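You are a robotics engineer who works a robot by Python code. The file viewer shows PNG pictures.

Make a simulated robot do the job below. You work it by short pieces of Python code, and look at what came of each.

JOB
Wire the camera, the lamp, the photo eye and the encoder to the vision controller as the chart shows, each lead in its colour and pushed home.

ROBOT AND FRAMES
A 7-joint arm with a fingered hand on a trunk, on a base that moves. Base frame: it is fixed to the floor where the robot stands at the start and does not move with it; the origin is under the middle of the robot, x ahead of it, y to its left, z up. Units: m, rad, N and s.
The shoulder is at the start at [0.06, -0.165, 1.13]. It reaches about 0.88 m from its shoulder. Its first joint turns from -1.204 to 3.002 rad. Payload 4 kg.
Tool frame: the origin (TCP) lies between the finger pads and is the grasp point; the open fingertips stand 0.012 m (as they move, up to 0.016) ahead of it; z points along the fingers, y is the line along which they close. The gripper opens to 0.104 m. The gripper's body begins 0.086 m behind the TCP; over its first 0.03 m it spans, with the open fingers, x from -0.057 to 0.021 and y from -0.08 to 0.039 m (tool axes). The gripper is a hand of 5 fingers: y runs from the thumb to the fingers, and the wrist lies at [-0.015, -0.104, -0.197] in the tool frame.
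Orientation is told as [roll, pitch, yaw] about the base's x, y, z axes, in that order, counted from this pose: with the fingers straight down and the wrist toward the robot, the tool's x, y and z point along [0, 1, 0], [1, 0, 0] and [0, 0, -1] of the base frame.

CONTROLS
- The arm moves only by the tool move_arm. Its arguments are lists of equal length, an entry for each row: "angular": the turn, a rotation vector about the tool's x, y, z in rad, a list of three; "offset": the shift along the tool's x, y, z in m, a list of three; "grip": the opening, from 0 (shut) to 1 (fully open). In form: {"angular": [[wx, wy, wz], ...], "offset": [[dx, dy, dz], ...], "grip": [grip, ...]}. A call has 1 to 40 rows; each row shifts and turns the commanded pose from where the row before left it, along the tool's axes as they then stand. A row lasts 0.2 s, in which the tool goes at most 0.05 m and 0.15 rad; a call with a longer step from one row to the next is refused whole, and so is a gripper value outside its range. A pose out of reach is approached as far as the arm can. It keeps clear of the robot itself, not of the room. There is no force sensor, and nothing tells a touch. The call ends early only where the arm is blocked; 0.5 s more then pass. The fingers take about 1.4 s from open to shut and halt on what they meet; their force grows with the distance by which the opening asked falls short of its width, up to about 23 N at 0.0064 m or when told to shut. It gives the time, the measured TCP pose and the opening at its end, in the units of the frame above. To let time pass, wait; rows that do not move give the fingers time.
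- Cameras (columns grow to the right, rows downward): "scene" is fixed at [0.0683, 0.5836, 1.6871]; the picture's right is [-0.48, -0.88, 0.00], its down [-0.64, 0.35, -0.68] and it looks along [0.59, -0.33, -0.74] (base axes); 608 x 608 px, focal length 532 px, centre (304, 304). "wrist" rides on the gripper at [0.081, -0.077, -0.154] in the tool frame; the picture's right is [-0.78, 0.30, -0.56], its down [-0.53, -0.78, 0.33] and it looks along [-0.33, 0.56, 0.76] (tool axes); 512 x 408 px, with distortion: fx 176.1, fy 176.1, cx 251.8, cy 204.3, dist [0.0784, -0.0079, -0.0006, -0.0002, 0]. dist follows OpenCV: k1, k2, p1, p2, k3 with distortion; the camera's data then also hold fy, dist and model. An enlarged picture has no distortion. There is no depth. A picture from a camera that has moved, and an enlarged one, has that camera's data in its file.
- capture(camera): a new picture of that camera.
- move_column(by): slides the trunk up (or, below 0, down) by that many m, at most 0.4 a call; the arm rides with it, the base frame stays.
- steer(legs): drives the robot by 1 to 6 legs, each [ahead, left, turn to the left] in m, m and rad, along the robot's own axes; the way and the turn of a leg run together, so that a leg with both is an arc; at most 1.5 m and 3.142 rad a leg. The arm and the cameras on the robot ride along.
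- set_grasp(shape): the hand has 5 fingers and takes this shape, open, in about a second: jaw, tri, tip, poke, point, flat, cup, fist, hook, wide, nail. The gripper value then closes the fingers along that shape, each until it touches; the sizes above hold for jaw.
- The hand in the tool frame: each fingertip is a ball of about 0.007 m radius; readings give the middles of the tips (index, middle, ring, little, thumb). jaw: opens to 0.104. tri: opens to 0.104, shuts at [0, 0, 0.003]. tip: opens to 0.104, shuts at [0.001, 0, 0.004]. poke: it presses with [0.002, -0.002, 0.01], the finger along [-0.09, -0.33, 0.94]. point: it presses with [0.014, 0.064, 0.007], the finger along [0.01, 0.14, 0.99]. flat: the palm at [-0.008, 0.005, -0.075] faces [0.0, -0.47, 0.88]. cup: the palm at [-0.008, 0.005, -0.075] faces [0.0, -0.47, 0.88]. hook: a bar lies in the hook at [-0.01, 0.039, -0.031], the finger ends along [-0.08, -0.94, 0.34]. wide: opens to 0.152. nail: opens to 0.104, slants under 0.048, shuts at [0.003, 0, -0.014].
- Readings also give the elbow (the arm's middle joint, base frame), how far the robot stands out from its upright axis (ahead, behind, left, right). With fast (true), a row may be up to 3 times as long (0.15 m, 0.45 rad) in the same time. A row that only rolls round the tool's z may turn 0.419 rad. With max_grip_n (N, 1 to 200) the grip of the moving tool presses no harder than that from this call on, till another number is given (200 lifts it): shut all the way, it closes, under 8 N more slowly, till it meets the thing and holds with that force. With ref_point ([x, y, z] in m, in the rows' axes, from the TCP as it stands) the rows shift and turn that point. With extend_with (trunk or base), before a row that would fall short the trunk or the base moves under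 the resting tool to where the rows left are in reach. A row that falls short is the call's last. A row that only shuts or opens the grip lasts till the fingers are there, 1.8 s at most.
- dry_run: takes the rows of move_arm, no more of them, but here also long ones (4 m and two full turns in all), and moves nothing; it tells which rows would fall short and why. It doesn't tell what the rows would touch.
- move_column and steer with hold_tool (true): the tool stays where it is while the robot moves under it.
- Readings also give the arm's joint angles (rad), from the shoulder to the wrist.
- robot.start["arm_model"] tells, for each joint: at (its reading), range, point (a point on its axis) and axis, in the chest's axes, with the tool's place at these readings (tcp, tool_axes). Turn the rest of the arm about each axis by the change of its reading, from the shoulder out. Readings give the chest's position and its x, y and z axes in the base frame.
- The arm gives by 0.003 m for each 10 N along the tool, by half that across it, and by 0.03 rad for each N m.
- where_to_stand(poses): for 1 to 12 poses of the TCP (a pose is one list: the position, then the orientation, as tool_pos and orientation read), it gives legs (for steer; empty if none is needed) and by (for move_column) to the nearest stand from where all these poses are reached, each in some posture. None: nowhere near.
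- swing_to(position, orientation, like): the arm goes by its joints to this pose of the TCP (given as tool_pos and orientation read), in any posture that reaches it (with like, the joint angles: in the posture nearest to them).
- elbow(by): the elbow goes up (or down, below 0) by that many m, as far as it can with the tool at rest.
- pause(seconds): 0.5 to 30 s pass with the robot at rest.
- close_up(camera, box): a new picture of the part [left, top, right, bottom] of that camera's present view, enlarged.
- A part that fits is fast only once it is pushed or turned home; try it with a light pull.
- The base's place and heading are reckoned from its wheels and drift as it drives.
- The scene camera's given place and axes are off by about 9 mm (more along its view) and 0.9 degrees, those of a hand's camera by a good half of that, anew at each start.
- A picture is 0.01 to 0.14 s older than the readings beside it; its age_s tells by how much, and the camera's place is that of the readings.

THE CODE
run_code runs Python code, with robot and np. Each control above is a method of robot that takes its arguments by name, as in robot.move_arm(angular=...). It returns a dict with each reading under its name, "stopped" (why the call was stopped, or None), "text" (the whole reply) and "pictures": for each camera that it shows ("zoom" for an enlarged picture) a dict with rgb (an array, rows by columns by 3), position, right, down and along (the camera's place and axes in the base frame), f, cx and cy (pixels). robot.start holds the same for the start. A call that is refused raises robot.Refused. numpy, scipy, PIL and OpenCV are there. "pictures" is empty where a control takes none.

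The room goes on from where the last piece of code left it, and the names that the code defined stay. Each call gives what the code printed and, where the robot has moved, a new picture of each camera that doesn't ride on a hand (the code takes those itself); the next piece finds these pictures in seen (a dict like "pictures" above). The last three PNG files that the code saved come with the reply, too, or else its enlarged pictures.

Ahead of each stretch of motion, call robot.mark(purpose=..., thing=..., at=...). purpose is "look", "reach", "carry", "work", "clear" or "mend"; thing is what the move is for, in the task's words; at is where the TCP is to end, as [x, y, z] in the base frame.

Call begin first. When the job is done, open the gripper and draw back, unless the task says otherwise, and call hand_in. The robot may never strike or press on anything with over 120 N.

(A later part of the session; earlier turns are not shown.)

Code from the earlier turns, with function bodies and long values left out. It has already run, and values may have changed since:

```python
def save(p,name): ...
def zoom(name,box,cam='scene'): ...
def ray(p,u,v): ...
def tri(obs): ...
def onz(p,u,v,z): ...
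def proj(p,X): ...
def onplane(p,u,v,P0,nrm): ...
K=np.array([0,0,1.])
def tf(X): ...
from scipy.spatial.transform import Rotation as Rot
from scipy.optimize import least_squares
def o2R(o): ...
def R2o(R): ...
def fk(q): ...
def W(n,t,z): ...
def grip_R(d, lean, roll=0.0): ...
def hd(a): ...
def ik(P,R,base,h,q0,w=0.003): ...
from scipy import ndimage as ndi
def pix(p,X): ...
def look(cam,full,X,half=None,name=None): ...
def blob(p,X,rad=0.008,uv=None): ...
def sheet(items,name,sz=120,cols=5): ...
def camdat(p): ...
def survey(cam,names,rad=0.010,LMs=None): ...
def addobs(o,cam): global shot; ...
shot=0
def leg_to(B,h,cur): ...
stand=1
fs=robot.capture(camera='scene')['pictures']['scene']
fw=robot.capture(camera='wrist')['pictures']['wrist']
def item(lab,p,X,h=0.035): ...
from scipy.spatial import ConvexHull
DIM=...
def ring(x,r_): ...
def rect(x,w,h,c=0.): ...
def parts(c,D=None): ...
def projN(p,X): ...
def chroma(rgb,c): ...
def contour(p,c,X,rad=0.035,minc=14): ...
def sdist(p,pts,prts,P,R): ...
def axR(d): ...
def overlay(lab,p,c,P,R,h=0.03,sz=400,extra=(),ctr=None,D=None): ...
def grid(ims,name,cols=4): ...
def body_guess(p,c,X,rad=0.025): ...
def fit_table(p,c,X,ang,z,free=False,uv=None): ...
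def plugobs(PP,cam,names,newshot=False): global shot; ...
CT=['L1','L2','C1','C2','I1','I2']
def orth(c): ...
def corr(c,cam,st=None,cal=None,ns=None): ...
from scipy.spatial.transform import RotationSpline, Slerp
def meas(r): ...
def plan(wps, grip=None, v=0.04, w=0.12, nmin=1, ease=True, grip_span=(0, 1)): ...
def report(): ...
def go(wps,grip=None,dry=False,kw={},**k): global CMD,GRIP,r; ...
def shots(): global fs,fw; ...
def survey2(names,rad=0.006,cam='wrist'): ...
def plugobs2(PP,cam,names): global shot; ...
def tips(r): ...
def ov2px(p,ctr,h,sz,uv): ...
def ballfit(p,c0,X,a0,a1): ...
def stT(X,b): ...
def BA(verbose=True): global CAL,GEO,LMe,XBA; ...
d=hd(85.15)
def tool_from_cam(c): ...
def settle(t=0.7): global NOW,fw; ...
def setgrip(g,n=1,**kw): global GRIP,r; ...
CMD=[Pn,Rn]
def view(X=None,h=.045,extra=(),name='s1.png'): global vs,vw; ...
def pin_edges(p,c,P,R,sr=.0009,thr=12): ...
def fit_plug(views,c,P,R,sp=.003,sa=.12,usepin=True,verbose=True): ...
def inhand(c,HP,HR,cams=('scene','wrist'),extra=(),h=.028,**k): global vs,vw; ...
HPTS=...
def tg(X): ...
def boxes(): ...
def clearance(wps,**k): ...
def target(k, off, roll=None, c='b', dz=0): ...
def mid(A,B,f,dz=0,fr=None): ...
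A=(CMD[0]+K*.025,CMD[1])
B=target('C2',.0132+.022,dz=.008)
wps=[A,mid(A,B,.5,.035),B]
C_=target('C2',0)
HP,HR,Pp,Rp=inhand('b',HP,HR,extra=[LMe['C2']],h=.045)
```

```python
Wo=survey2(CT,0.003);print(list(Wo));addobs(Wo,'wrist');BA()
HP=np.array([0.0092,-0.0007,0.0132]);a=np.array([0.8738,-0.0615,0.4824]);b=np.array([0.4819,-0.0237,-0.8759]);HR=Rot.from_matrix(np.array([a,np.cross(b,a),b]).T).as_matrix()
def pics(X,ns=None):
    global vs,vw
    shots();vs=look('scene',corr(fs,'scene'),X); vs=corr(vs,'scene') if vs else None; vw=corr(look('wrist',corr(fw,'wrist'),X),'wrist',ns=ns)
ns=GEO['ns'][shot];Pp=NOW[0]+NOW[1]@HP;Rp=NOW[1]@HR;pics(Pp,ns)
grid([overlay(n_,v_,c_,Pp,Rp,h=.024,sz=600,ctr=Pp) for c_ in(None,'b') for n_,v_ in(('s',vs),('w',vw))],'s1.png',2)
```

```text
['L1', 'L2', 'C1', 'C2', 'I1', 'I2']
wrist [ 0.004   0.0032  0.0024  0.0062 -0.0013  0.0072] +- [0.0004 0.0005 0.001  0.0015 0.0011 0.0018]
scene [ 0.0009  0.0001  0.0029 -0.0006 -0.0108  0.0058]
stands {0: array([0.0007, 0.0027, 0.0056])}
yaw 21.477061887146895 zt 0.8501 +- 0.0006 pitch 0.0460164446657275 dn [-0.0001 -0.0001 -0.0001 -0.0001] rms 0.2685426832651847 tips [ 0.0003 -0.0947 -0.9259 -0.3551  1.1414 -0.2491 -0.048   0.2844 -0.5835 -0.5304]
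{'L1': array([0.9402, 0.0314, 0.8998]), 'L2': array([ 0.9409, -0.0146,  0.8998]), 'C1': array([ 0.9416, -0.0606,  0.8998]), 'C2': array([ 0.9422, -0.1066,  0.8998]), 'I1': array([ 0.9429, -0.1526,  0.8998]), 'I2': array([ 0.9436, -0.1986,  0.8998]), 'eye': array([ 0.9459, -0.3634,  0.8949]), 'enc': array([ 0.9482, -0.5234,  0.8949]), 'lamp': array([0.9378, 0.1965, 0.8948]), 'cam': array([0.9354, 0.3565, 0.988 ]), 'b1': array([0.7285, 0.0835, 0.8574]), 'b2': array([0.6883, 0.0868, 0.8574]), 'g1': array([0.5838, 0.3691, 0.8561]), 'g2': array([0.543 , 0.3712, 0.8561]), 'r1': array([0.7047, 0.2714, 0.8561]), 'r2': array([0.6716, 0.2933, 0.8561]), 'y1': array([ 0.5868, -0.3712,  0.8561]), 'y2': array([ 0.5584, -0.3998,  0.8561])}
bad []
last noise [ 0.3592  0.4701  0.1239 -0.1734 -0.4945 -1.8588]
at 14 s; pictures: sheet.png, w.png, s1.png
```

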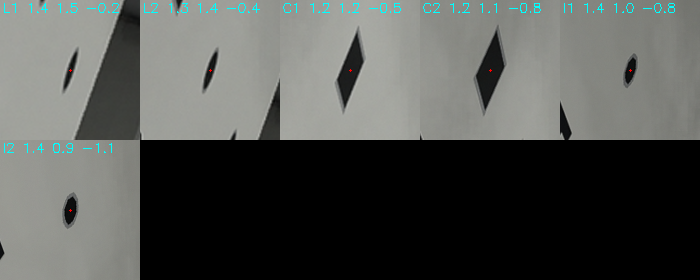

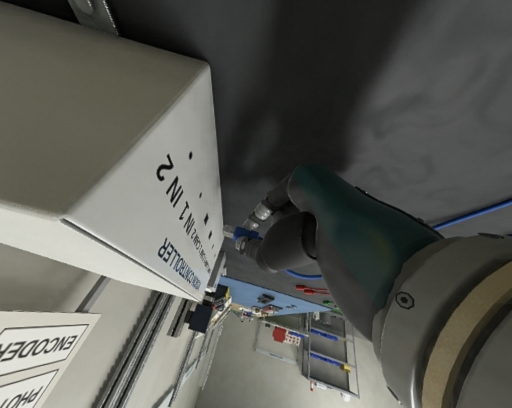

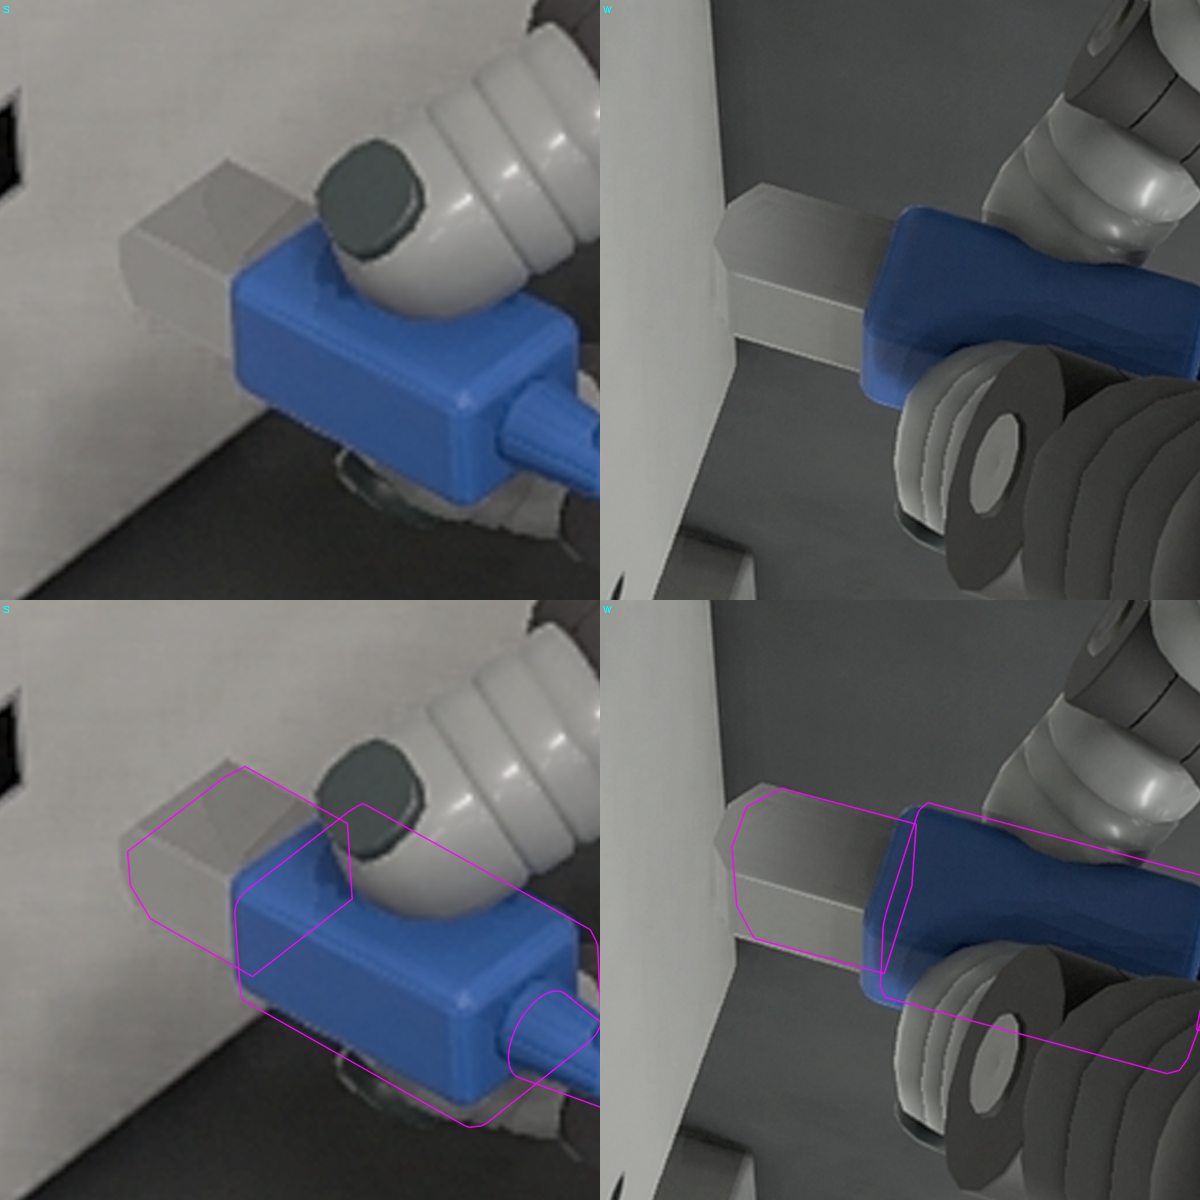

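```python
def fit_pts(views,c,P,R,picks,free=(),sa=.1,wc=.35,verbose=True):
    # picks: (view index, function D -> model point, pixel)
    L=DIM[c]['L'];C0=P-R[:,0]*L/2;R0_=R.copy()
    def un(x):
        D=dict(DIM[c])
        for i,k in enumerate(free): D[k]+=x[6+i]*1e-3
        R=R0_@Rot.from_rotvec(x[3:6]*.05).as_matrix();return C0+x[:3]*1e-3+R[:,0]*L/2,R,D
    cs=[contour(p,c,C0,.026) for p in views];x=np.zeros(6+len(free))
    for it,lim in enumerate((0,.0008,.0005,.0004)):
        P,R,D=un(x);sel=[pts[np.abs(sdist(p,pts,parts(c,D)[:2],P,R))/s_<lim] if len(pts) else pts for p,(pts,s_) in zip(views,cs)]
        def f(x):
            P,R,D=un(x);o=[]
            for i,fn,uv in picks: o.append((np.array(proj(views[i],P+R@fn(D)))-uv)/cs[i][1]*1e3)
            for p,pts,(_,s_) in zip(views,sel,cs):
                if len(pts): o.append(sdist(p,pts,parts(c,D)[:2],P,R)/s_*1e3*wc)
            return np.r_[np.concatenate(o),x[:3]*.02,x[3]*(.05/sa*.1 if c=='b' else 10),x[4:6]*.05/sa*.1,x[6:]*.1]
        o=least_squares(f,x,loss='soft_l1',f_scale=.1);x=o.x
    P,R,D=un(x)
    if verbose: print('picks res',o.fun[:2*len(picks)].round(2),'n',[len(a) for a in sel],{k:round(D[k]*1e3,2) for k in free})
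    return P,R,D
DIM['b']['ch']=.0022
def shell(y,z,x): return lambda D: np.array([{'c':D['lp']-D['ch'],'t':D['lp'],'0':0}[x],y*(D['pw']-(D['ch'] if x=='t' else 0)),z*D['ph']])
ctr=Pp.copy()
px=lambda i,uv,h=.024:ov2px((vs,vw)[i],ctr,h,600,(uv[0]-600*i,uv[1]))
pk=[(0,shell(1,-1,'c'),(120,238)),(0,shell(1,1,'c'),(227,158)),(0,shell(-1,-1,'c'),(135,304)),(1,shell(-1,1,'c'),(763,182)),(1,shell(-1,1,'t'),(727,205)),(1,shell(1,1,'t'),(714,243)),(1,shell(1,1,'c'),(729,270)),(1,shell(1,1,'0'),(866,309)),(1,shell(1,-1,'c'),(733,334))]
P1,R1,D1=fit_pts([vs,vw],'b',Pp,Rp,[(i,f_,px(i,uv)) for i,f_,uv in pk],free=('pw','ph','lp','ch','w','h','L'))
def rel(k,P,R,c):
    M=np.array([GEO['n'],GEO['t'],K]);tip=P+R[:,0]*DIM[c]['lp']
    print('tip-socket mm',M@(tip-LMe[k])*1e3,'face-socket',M@(P-LMe[k])*1e3,'axis',M@R[:,0],'z-axis',M@R[:,2])
rel('C2',P1,R1,'b')
grid([overlay(n_,v_,'b',P1,R1,h=.024,sz=600,ctr=ctr,D=D1) for n_,v_ in(('s',vs),('w',vw))],'s1.png',2)
```

```text
picks res [ 0.64 -0.29  0.09  0.09 -0.1   0.29 -0.14  0.33  0.1  -0.31 -0.1  -0.22 -0.04 -0.    0.21  0.07  0.07 -0.04] n [98, 150] {'pw': np.float64(3.79), 'ph': np.float64(6.03), 'lp': np.float64(13.34), 'ch': np.float64(2.02), 'w': np.float64(5.78), 'h': np.float64(7.02), 'L': np.float64(25.45)}
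tip-socket mm [-22.277   -0.3872   7.3022] face-socket [-35.4741  -0.5444   7.5254] axis [ 0.9998  0.0119 -0.0169] z-axis [ 0.0116 -0.9998 -0.0185]
at 14 s; pictures: s1.png
```

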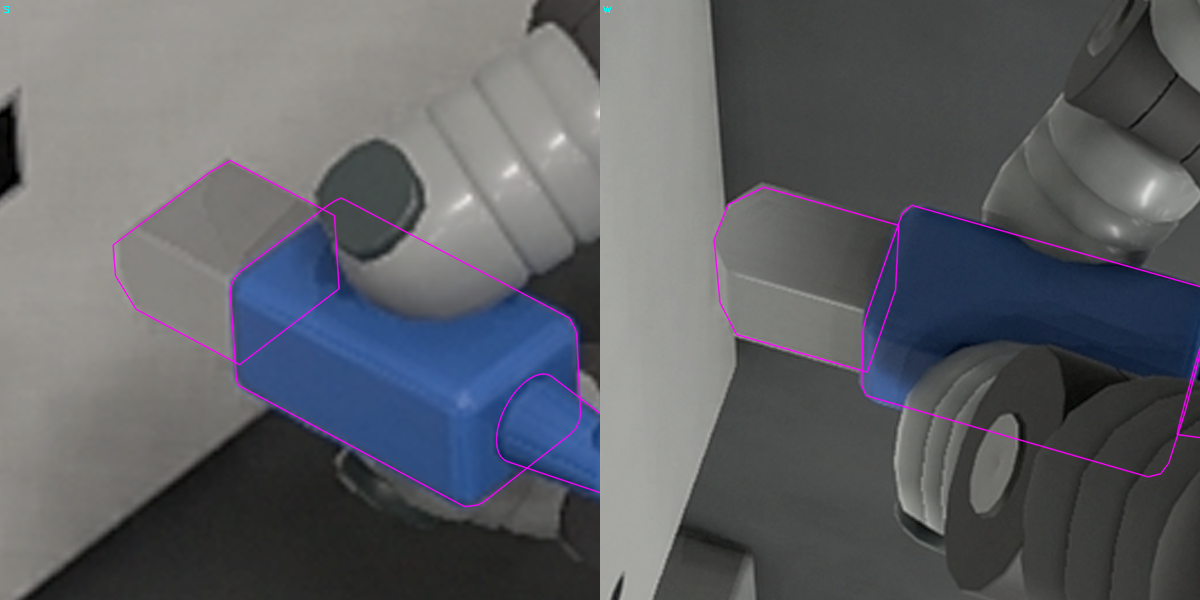

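```python
DIM['b'].update(w=.0057,h=.0071,L=.0255,pw=.0038,ph=.006,lp=.0133,ch=.002)
def aim(k,c,P,R,gap,frac=1.):
    # commanded tool pose that brings the plug (P,R) onto the socket's axis with its tip 'gap' before the panel
    n_=GEO['n']
    if c=='b': Rd=Rot.from_rotvec(n_*np.pi/2).as_matrix()@axR(n_)@R.T
    else: v_=np.cross(R[:,0],n_);Rd=Rot.from_rotvec(v_/max(np.linalg.norm(v_),1e-9)*np.arcsin(np.linalg.norm(v_))).as_matrix()
    Rd=Rot.from_rotvec(Rot.from_matrix(Rd).as_rotvec()*frac).as_matrix()
    tip=P+R[:,0]*DIM[c]['lp'];goal=LMe[k]-n_*gap
    Rb=Rot.from_rotvec([0,0,CAL['st'].get(stand,np.zeros(3))[2]]).as_matrix()
    tcp=stT(NOW[0],CAL['st'].get(stand,np.zeros(3)))
    new=goal+Rd@(tcp-tip)
    return CMD[0]+Rb.T@(new-tcp),Rb.T@Rd@Rb@CMD[1]
def refine(Wo):
    # the wrist camera's pose error in this one picture, from the sockets it sees
    def f(x):
        o=[]
        for k,(c,u,v,a) in Wo.items():
            cc=corr(c,'wrist',ns=x);q=LMe[k]-cc['position'];z=q@cc['along'];o+=list((np.array(proj(cc,LMe[k]))-[u,v])/c['f']*z*z/np.linalg.norm(q)/.0001)
        return np.r_[o,x/np.r_[[.0006]*3,[.002]*3]]
    o=least_squares(f,np.zeros(6),x_scale=.001,loss='soft_l1');print('refine',list(Wo),o.x*1e3,'res',np.abs(o.fun[:-6]).max(initial=0).round(1));return o.x
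def handpose(ns):
    c=corr(fw,'wrist',ns=ns);return c['position'],orth(c)
def remember(P,R,ns):
    global CP,CRp
    p_,r_=handpose(ns);CP=r_.T@(P-p_);CRp=r_.T@R
def predict(ns):
    p_,r_=handpose(ns);return p_+r_@CP,r_@CRp
remember(P1,R1,ns)
B=aim('C2','b',P1,R1,.003)
go([(B[0]-GEO['n']*.008+K*.001,B[1]),B],v=.008);settle()
ns=refine(survey2(CT,0.003));Pp,Rp=predict(ns);rel('C2',Pp,Rp,'b');ctr=Pp+Rp[:,0]*.005;pics(ctr,ns)
grid([overlay(n_,v_,c_,Pp,Rp,h=.024,sz=600,ctr=ctr,extra=[LMe['C2']]) for c_ in(None,'b') for n_,v_ in(('s',vs),('w',vw))],'s1.png',2)
```

```text
t 15.4 stop None tcp [ 0.9107 -0.1128  0.8986] err mm [-1.0177  0.5832 -2.0371] rot [0.0021 0.0007 0.0006] gap 0.0057 
  q [1.203, 0.901, -1.295, 1.04, -0.888, 1.026, -1.237] idx [0.0014, 0.0099, 0.0049] th [0.0015, -0.0108, 0.0032] chest z 1.133
settled [ 0.9104 -0.1127  0.8992] err mm [-1.3369  0.719  -1.4837] rot [ 0.0013 -0.0001  0.004 ]
refine ['L1', 'L2', 'C1', 'I1', 'I2'] [ 0.4626 -0.4796 -0.2506 -0.2772 -0.1908 -1.9383] res 0.5
tip-socket mm [-3.0836  0.4657 -0.5936] face-socket [-16.3836   0.4764  -0.5513] axis [ 1.     -0.0008 -0.0032] z-axis [-0.0008 -1.     -0.0035]
at 15 s; pictures: scene, sheet.png, w.png, s1.png
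```

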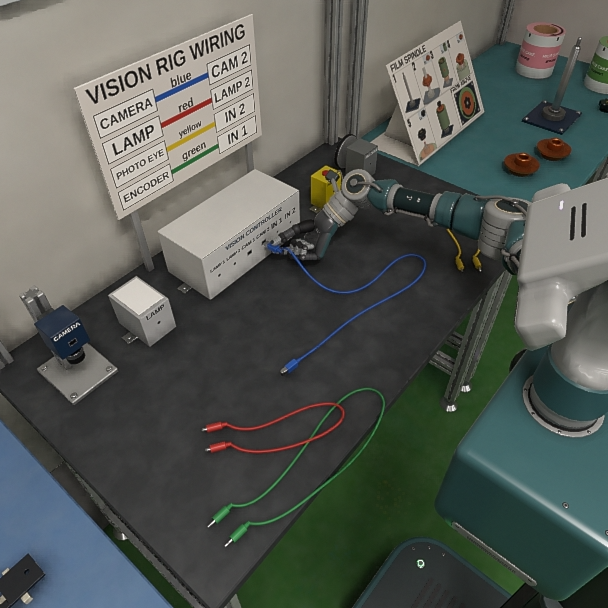

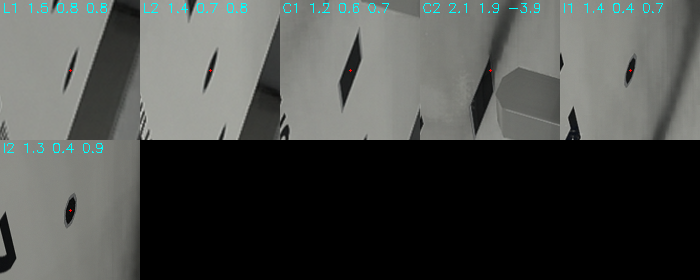

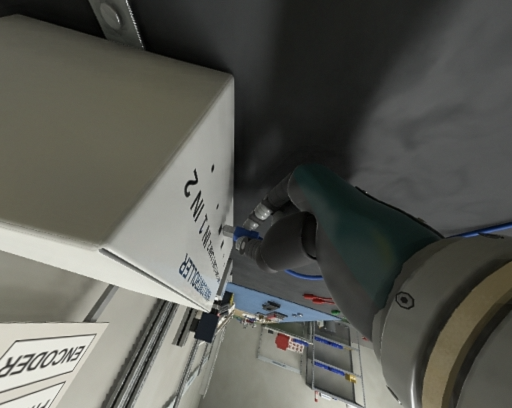

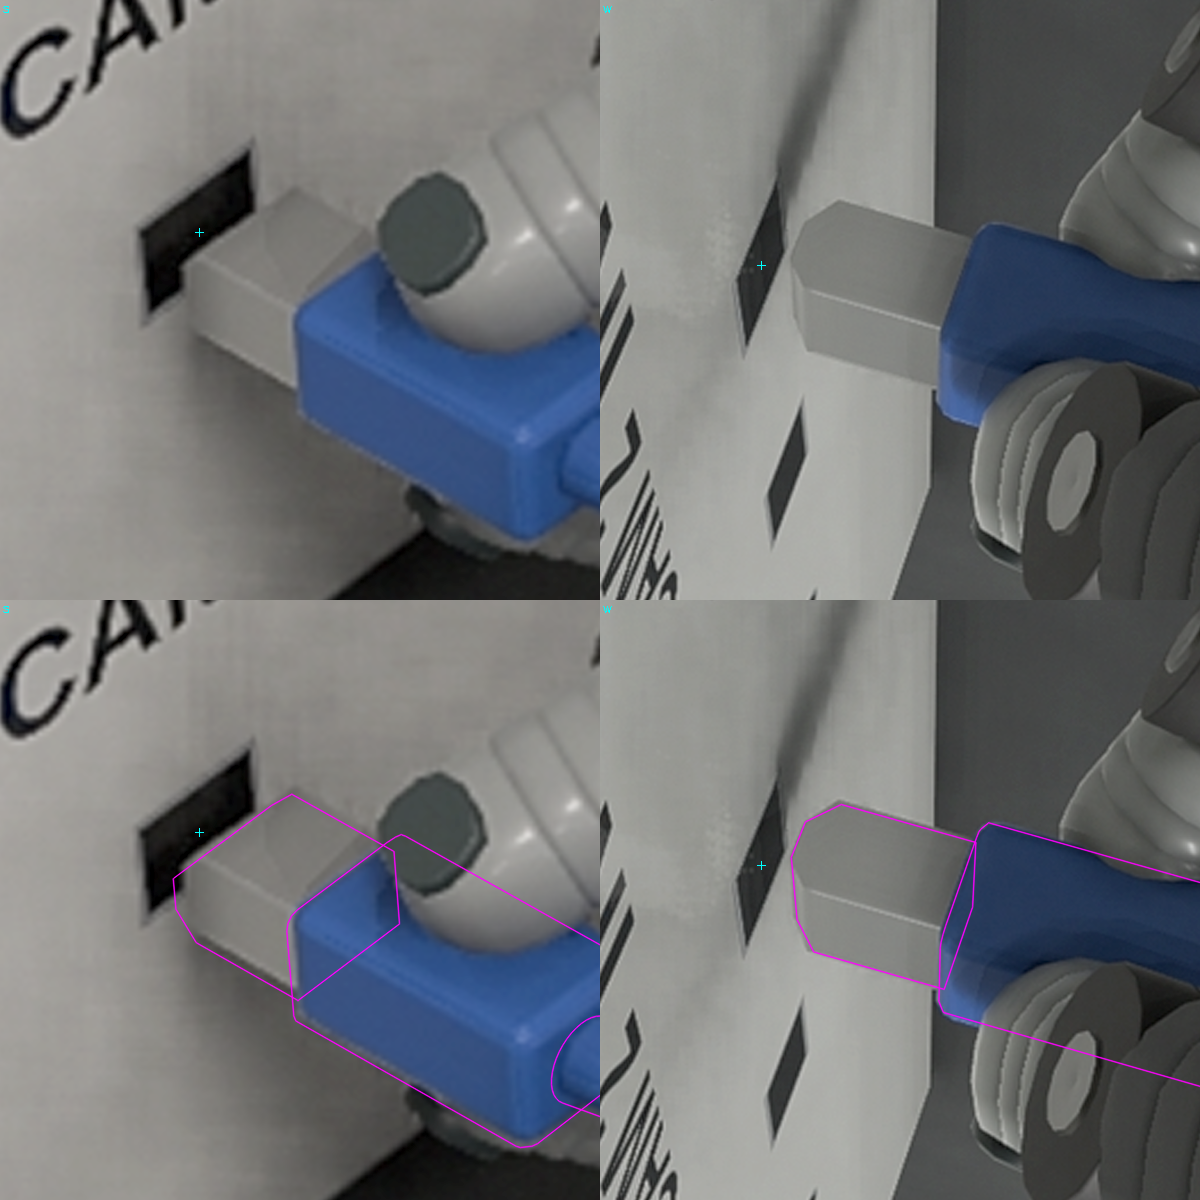

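```python
pk=[(0,shell(1,-1,'c'),(186,268)),(0,shell(1,1,'c'),(296,187)),(0,shell(-1,-1,'c'),(198,335)),(1,shell(-1,1,'c'),(838,199)),(1,shell(-1,1,'t'),(803,221)),(1,shell(1,1,'t'),(790,260)),(1,shell(1,1,'c'),(804,288)),(1,shell(1,1,'0'),(942,327)),(1,shell(1,-1,'c'),(807,350))]
P1,R1,D1=fit_pts([vs,vw],'b',Pp,Rp,[(i,f_,px(i,uv)) for i,f_,uv in pk]);rel('C2',P1,R1,'b')
grid([overlay(n_,v_,'b',P1,R1,h=.024,sz=600,ctr=ctr,extra=[LMe['C2']]) for n_,v_ in(('s',vs),('w',vw))],'s1.png',2)
```

```text
picks res [ 0.54 -0.41 -0.12  0.    0.09  0.04 -0.01  0.32  0.16 -0.24 -0.08 -0.17  0.06 -0.05  0.25  0.03  0.27  0.11] n [94, 158] {}
tip-socket mm [-3.1548 -0.0798 -0.3287] face-socket [-16.4547  -0.1104  -0.2731] axis [ 1.      0.0023 -0.0042] z-axis [ 0.0023 -1.     -0.0061]
at 15 s; pictures: s1.png
```

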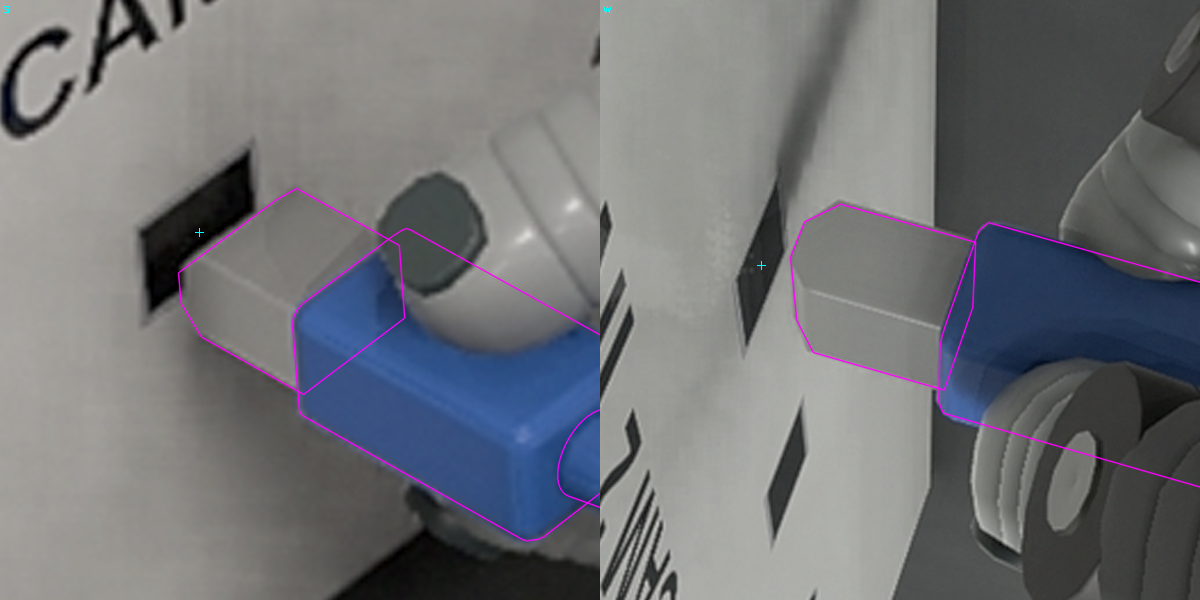

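```python
remember(P1,R1,ns)
A=aim('C2','b',P1,R1,.001,0);B=aim('C2','b',P1,R1,-.0133-.001,0)
robot.mark(purpose='work',thing='blue plug into CAM 2',at=[float(a) for a in B[0]])
go([A,B],v=.003,ease=False);settle()
def check(k,c,names,h=.024):
    global ns,Pp,Rp,ctr
    ns=refine(survey2(names,0.003));Pp,Rp=predict(ns);rel(k,Pp,Rp,c);ctr=Pp+Rp[:,0]*.003;pics(ctr,ns)
    grid([overlay(n_,v_,c_,Pp,Rp,h=h,sz=600,ctr=ctr,extra=[LMe[k]] if c_ else []) for c_ in(None,c) for n_,v_ in(('s',vs),('w',vw))],'s1.png',2)
check('C2','b',['L1','L2','C1','I1','I2'])
```

```text
t 16.8 stop None tcp [ 0.9234 -0.1148  0.9006] err mm [-5.7267 -1.6659 -0.3658] rot [0.0011 0.0039 0.0066] gap 0.0057 
  q [1.22, 0.838, -1.292, 0.929, -0.888, 1.072, -1.271] idx [0.0014, 0.0099, 0.0049] th [-0.001, -0.0101, 0.0029] chest z 1.1327
settled [ 0.9242 -0.1144  0.898 ] err mm [-5.0087 -1.3451 -3.0098] rot [0.0001 0.0025 0.0073]
refine ['C1', 'I1', 'I2'] [ 0.0058 -0.1713  0.1286  0.7445  0.2918 -0.7148] res 0.3
tip-socket mm [10.0442 -1.3328 -1.0299] face-socket [-3.2552 -1.4236 -0.9384] axis [ 1.      0.0068 -0.0069] z-axis [ 0.0068 -1.     -0.0061]
at 17 s; pictures: scene, sheet.png, w.png, s1.png
```

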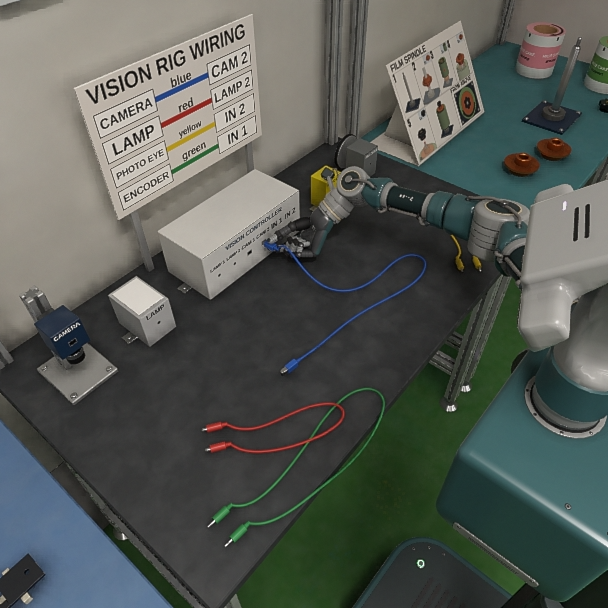

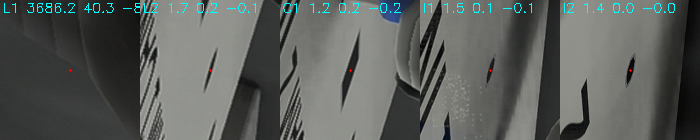

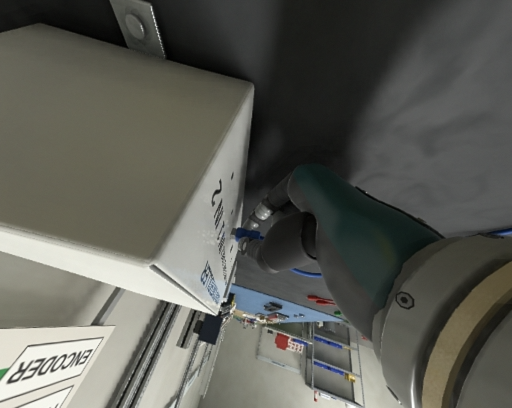

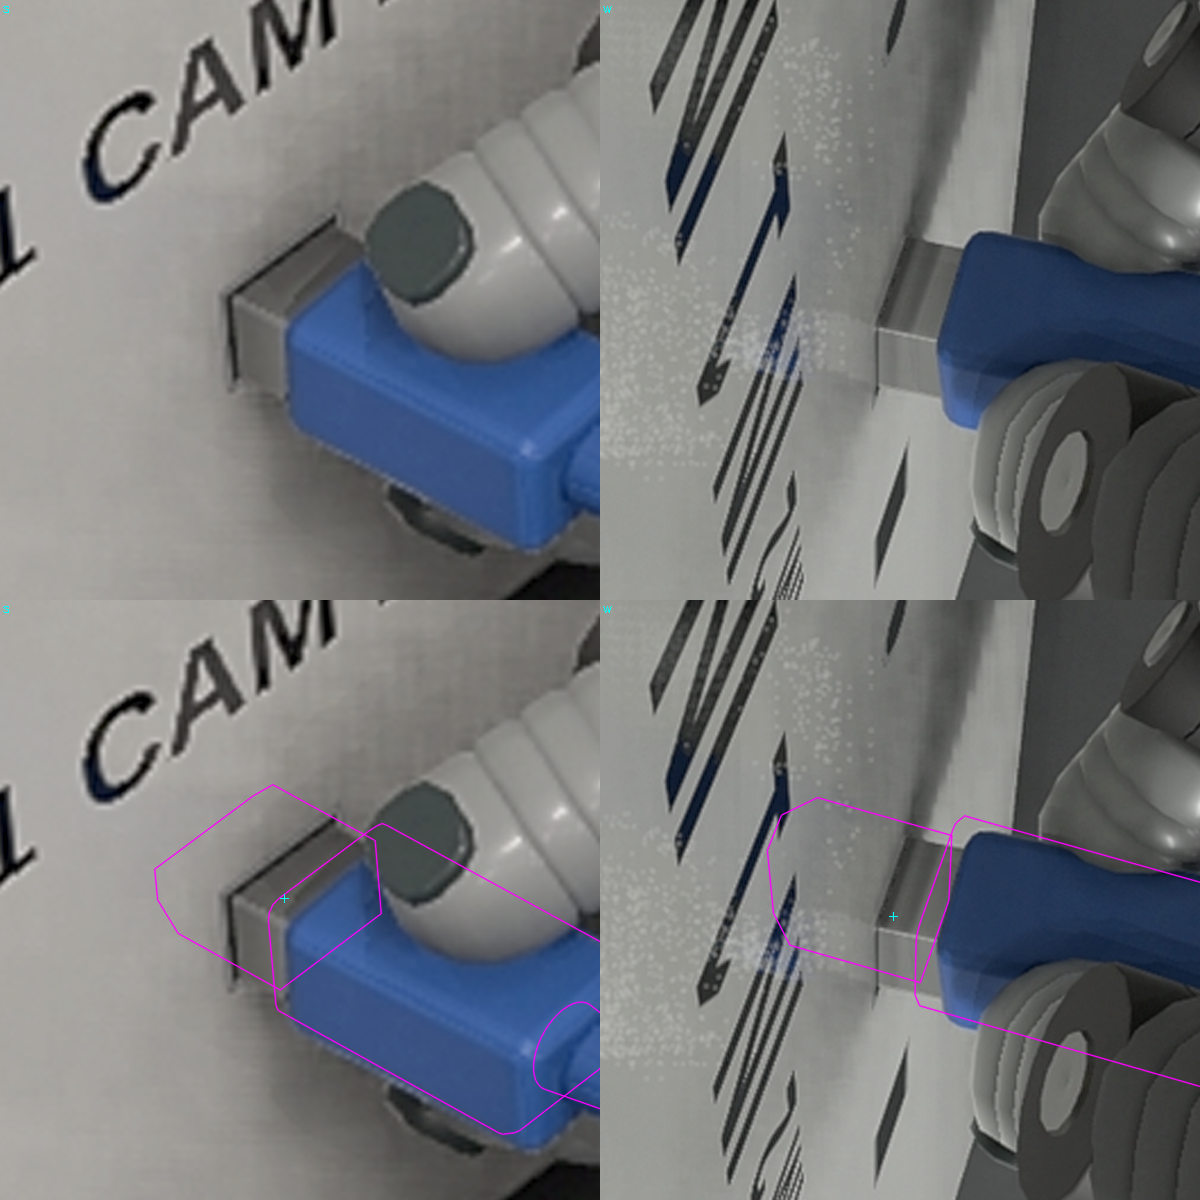

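```python
pk=[(1,shell(1,1,'0'),(938,338))]
P2,R2=fit_plug([vs,vw],'b',Pp-GEO['n']*.0018+GEO['t']*.001+K*.0005,Rp,sa=.05,usepin=False);rel('C2',P2,R2,'b')
grid([overlay(n_,v_,'b',P2,R2,h=.03,sz=600,ctr=ctr-GEO['n']*.008,extra=[LMe['C2']]) for n_,v_ in(('s',vs),('w',vw))],'s1.png',2)
p=corr(look('scene',corr(fs,'scene'),NOW[0]-GEO['t']*.05,half=60),'scene');save(p,'s2.png')
```

```text
fit pts [99, 164] [0, 0] med 0.086 shift mm [-0.1534 -0.8663 -0.7125] turn deg [-0.6332  3.7053  2.9174]
tip-socket mm [7.9876 0.4845 0.0841] face-socket [-5.2655 -0.4647 -0.5017] axis [0.9965 0.0714 0.044 ] z-axis [ 0.0712 -0.9974  0.0061]
at 17 s; pictures: s1.png, s2.png
```

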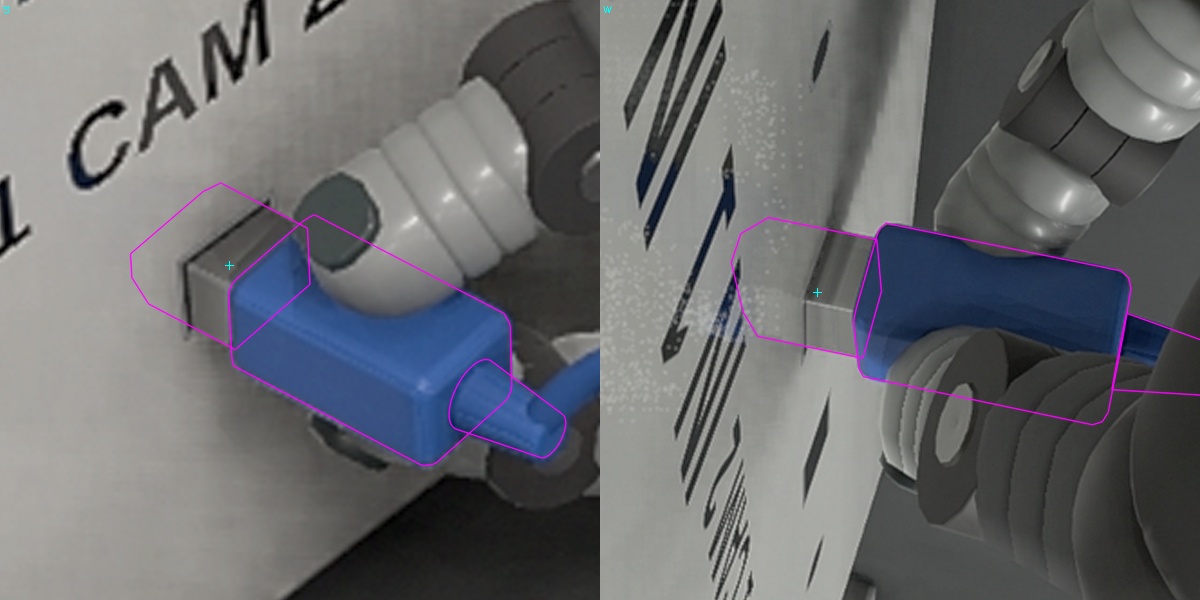

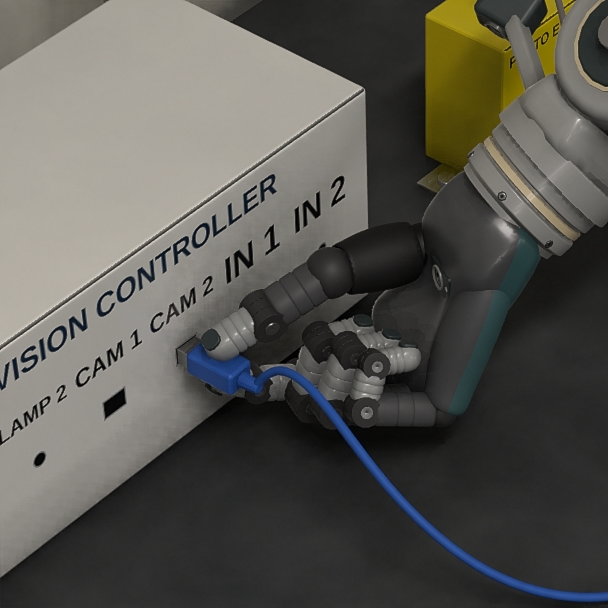

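```python
def nudge(dn=0,dt=0,dz=0,n=3,grip=None,**k):
    Rb=Rot.from_rotvec([0,0,CAL['st'].get(stand,np.zeros(3))[2]]).as_matrix()
    go([(CMD[0]+Rb.T@(GEO['n']*dn+GEO['t']*dt+K*dz)*1e-3,CMD[1])],nmin=n,ease=False,grip=grip,**k);settle()
def seat(k,c,names,guess=None,h=.026,**kw):
    global ns,Pp,Rp,ctr
    ns=refine(survey2(names,0.003));Pp,Rp=predict(ns);ctr=LMe[k]-GEO['n']*.012;pics(ctr,ns)
    if guess is not None: Pp=LMe[k]-GEO['n']*guess
    Pp,Rp=fit_plug([v_ for v_ in(vs,vw) if v_],c,Pp,Rp,sa=.05,usepin=False,**kw);rel(k,Pp,Rp,c);remember(Pp,Rp,ns)
    grid([overlay(n_,v_,c_,Pp,Rp,h=h,sz=500,ctr=ctr) for c_ in(None,c) for n_,v_ in(('s',vs),('w',vw)) if v_],'s1.png',2)
remember(P2,R2,ns)
nudge(2,2.2,1.2);seat('C2','b',['C1','I1','I2'])
```

```text
t 17.9 stop None tcp [ 0.9254 -0.1122  0.8995] err mm [-5.7593 -1.3111 -2.6658] rot [-0.      0.0061  0.0037] gap 0.0057 
  q [1.223, 0.831, -1.293, 0.923, -0.892, 1.073, -1.267] idx [0.0014, 0.0099, 0.0049] th [-0.0012, -0.0092, 0.0021] chest z 1.1333
settled [ 0.9247 -0.1132  0.8986] err mm [-6.4215 -2.3787 -3.6157] rot [-0.0016  0.0042  0.0074]
refine ['C1', 'I1', 'I2'] [ 0.3117  0.104   0.1094  0.4044 -0.1447 -1.4853] res 0.2
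fit pts [99, 147] [0, 0] med 0.08 shift mm [-0.1532  0.2669 -0.3591] turn deg [ 0.314  -3.3394 -0.1343]
tip-socket mm [9.0229 0.5143 0.1087] face-socket [-4.2652  0.3465 -0.4277] axis [0.9991 0.0126 0.0403] z-axis [ 0.0126 -0.9999  0.0003]
at 18 s; pictures: scene, sheet.png, w.png, s1.png
```

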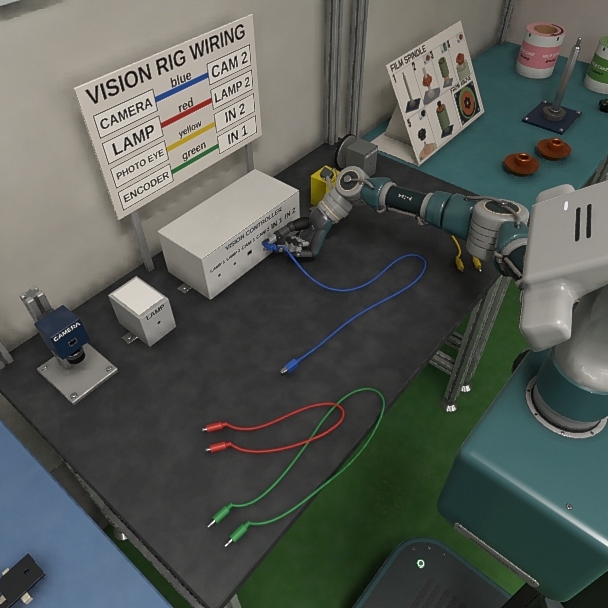

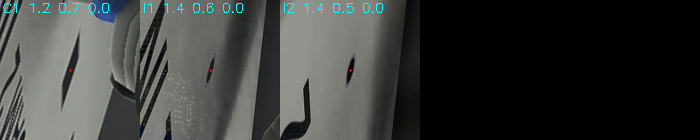

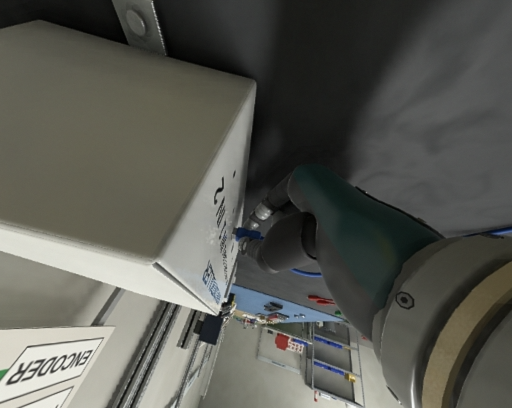

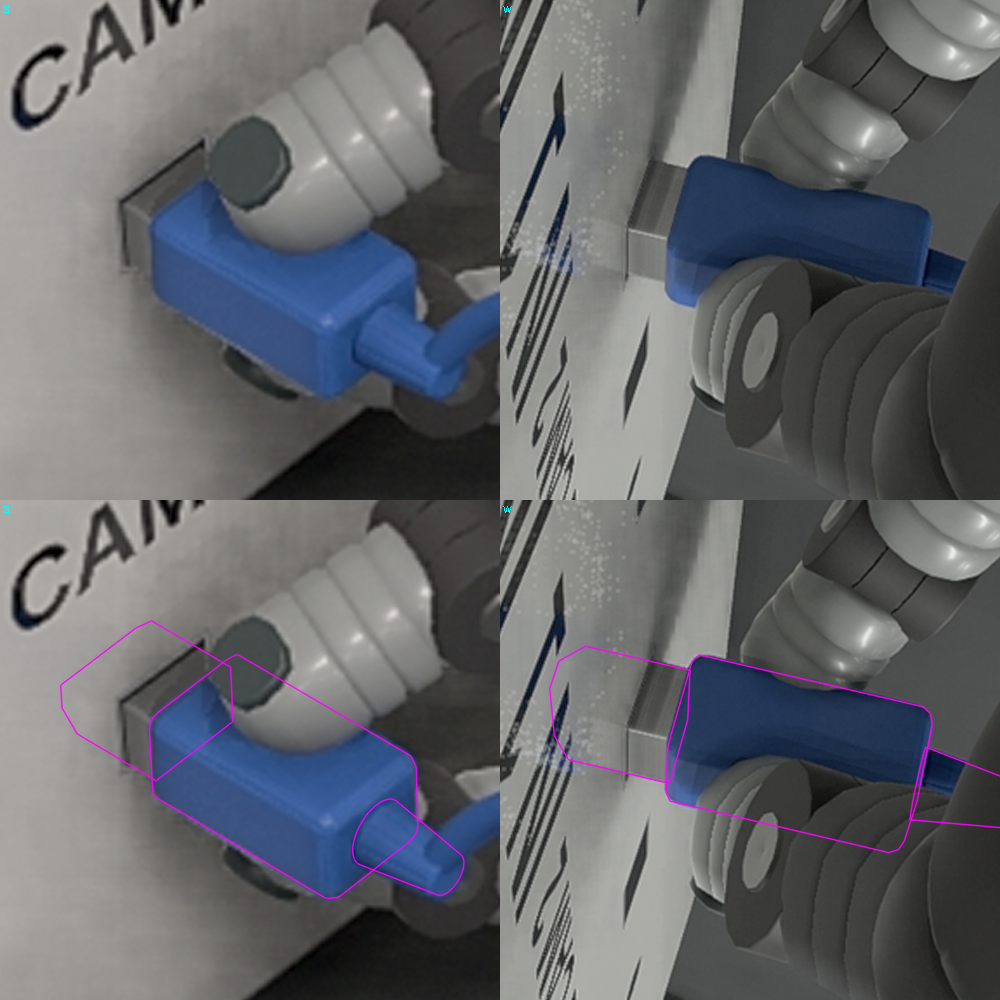

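```python
nudge(3,0.6,2.0);seat('C2','b',['C1','I1','I2'])
```

```text
t 18.7 stop None tcp [ 0.9294 -0.1125  0.9014] err mm [-4.7129 -2.3003 -2.7658] rot [-0.0009  0.0072  0.0057] gap 0.0061 
  q [1.229, 0.82, -1.292, 0.908, -0.894, 1.08, -1.267] idx [0.0014, 0.0099, 0.0049] th [0.0003, -0.01, 0.0021] chest z 1.1333
settled [ 0.928  -0.1132  0.8989] err mm [-6.1029 -2.938  -5.2484] rot [-0.0024  0.0057  0.0083]
refine ['C1', 'I2'] [ 0.263   0.7968  0.549   1.0015 -0.1108 -2.419 ] res 0.2
fit pts [95, 156] [0, 0] med 0.087 shift mm [ 0.3098 -0.7167 -0.0786] turn deg [ 0.0448 -0.3853 -1.9019]
tip-socket mm [13.0383  0.3562  0.0361] face-socket [-0.2613  0.2779 -0.0419] axis [1.     0.0059 0.0059] z-axis [ 0.0059 -1.     -0.0004]
at 19 s; pictures: scene, sheet.png, w.png, s1.png
```

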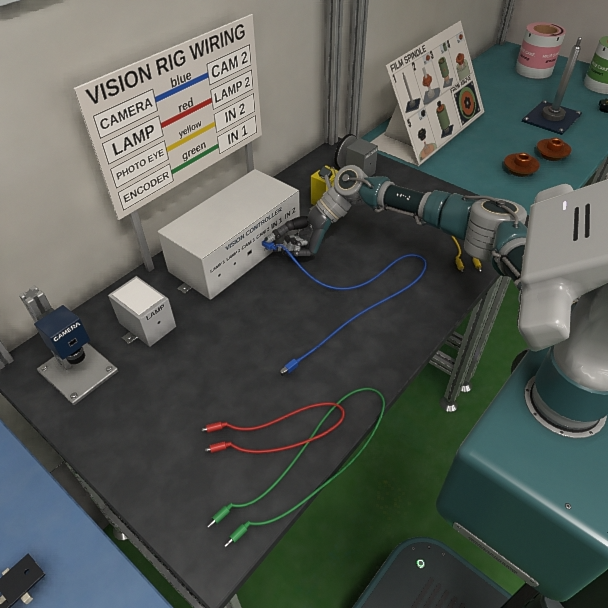

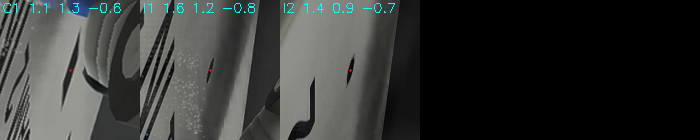

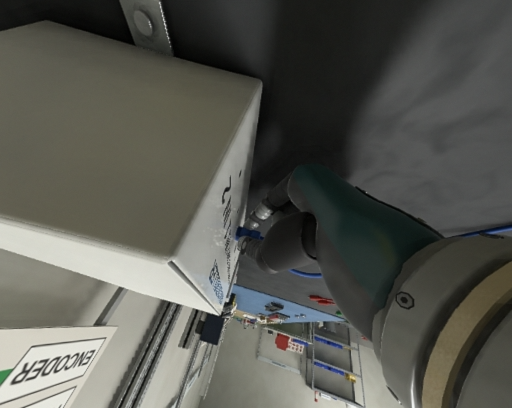

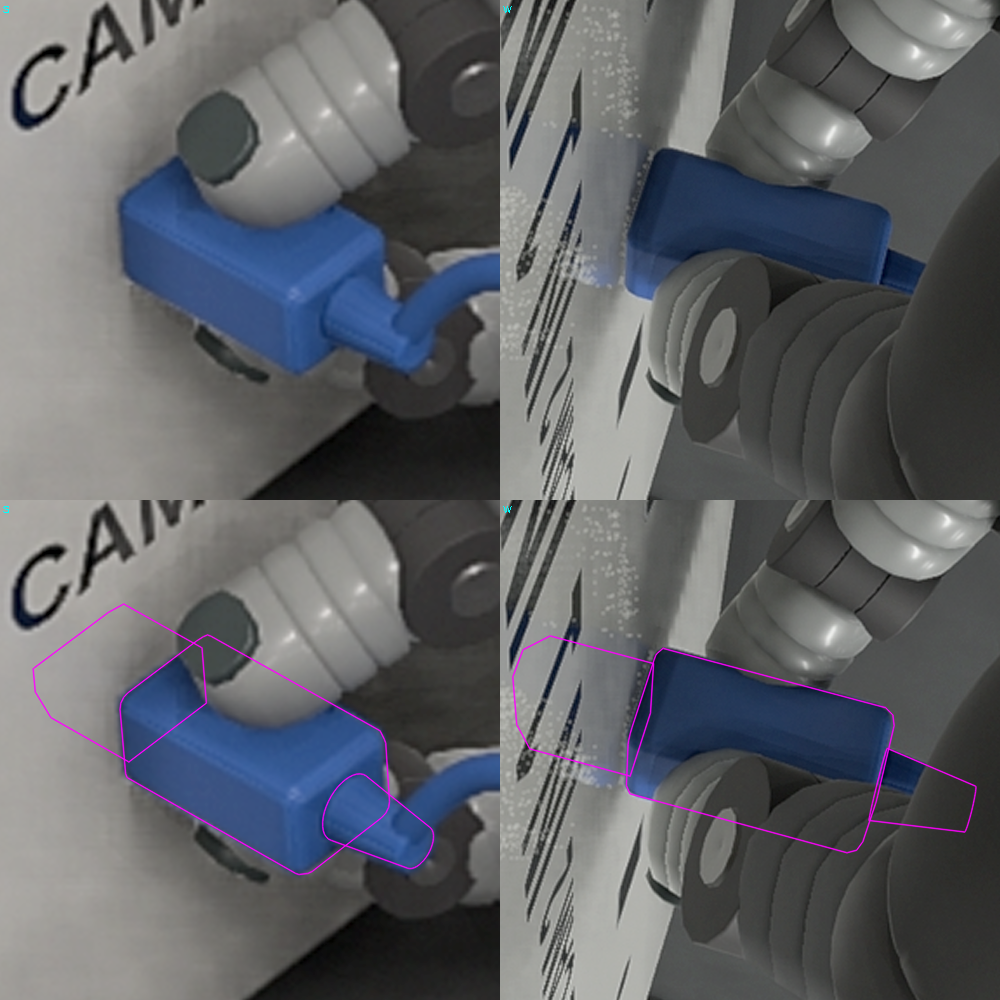

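```python
robot.mark(purpose='work',thing='light pull on the blue plug in CAM 2',at=[float(a) for a in NOW[0]-GEO['n']*.001])
nudge(-6.6,-2.9,-3.3);seat('C2','b',['C1','I1','I2'],guess=.0003)
```

```text
t 19.6 stop None tcp [ 0.9284 -0.1124  0.8997] err mm [ 0.838   0.8606 -1.1658] rot [ 0.0014 -0.0002  0.0046] gap 0.0062 
  q [1.22, 0.838, -1.288, 0.934, -0.892, 1.063, -1.267] idx [0.0014, 0.0099, 0.0049] th [0.0007, -0.0094, 0.0029] chest z 1.1323
settled [ 0.9268 -0.1141  0.8991] err mm [-0.7652 -0.9275 -1.8155] rot [-0.0004 -0.0015  0.0051]
refine ['C1', 'I1', 'I2'] [-0.0763  1.4658  0.2747 -0.135  -0.2413 -2.1785] res 0.4
fit pts [99, 163] [0, 0] med 0.099 shift mm [0.0128 0.2281 0.1053] turn deg [ 0.4955  0.198  -0.3981]
tip-socket mm [13.0163  0.3566  0.0952] face-socket [-0.2832  0.2725  0.0169] axis [1.     0.0063 0.0059] z-axis [ 0.0064 -0.9999 -0.0098]
at 20 s; pictures: scene, sheet.png, w.png, s1.png
```

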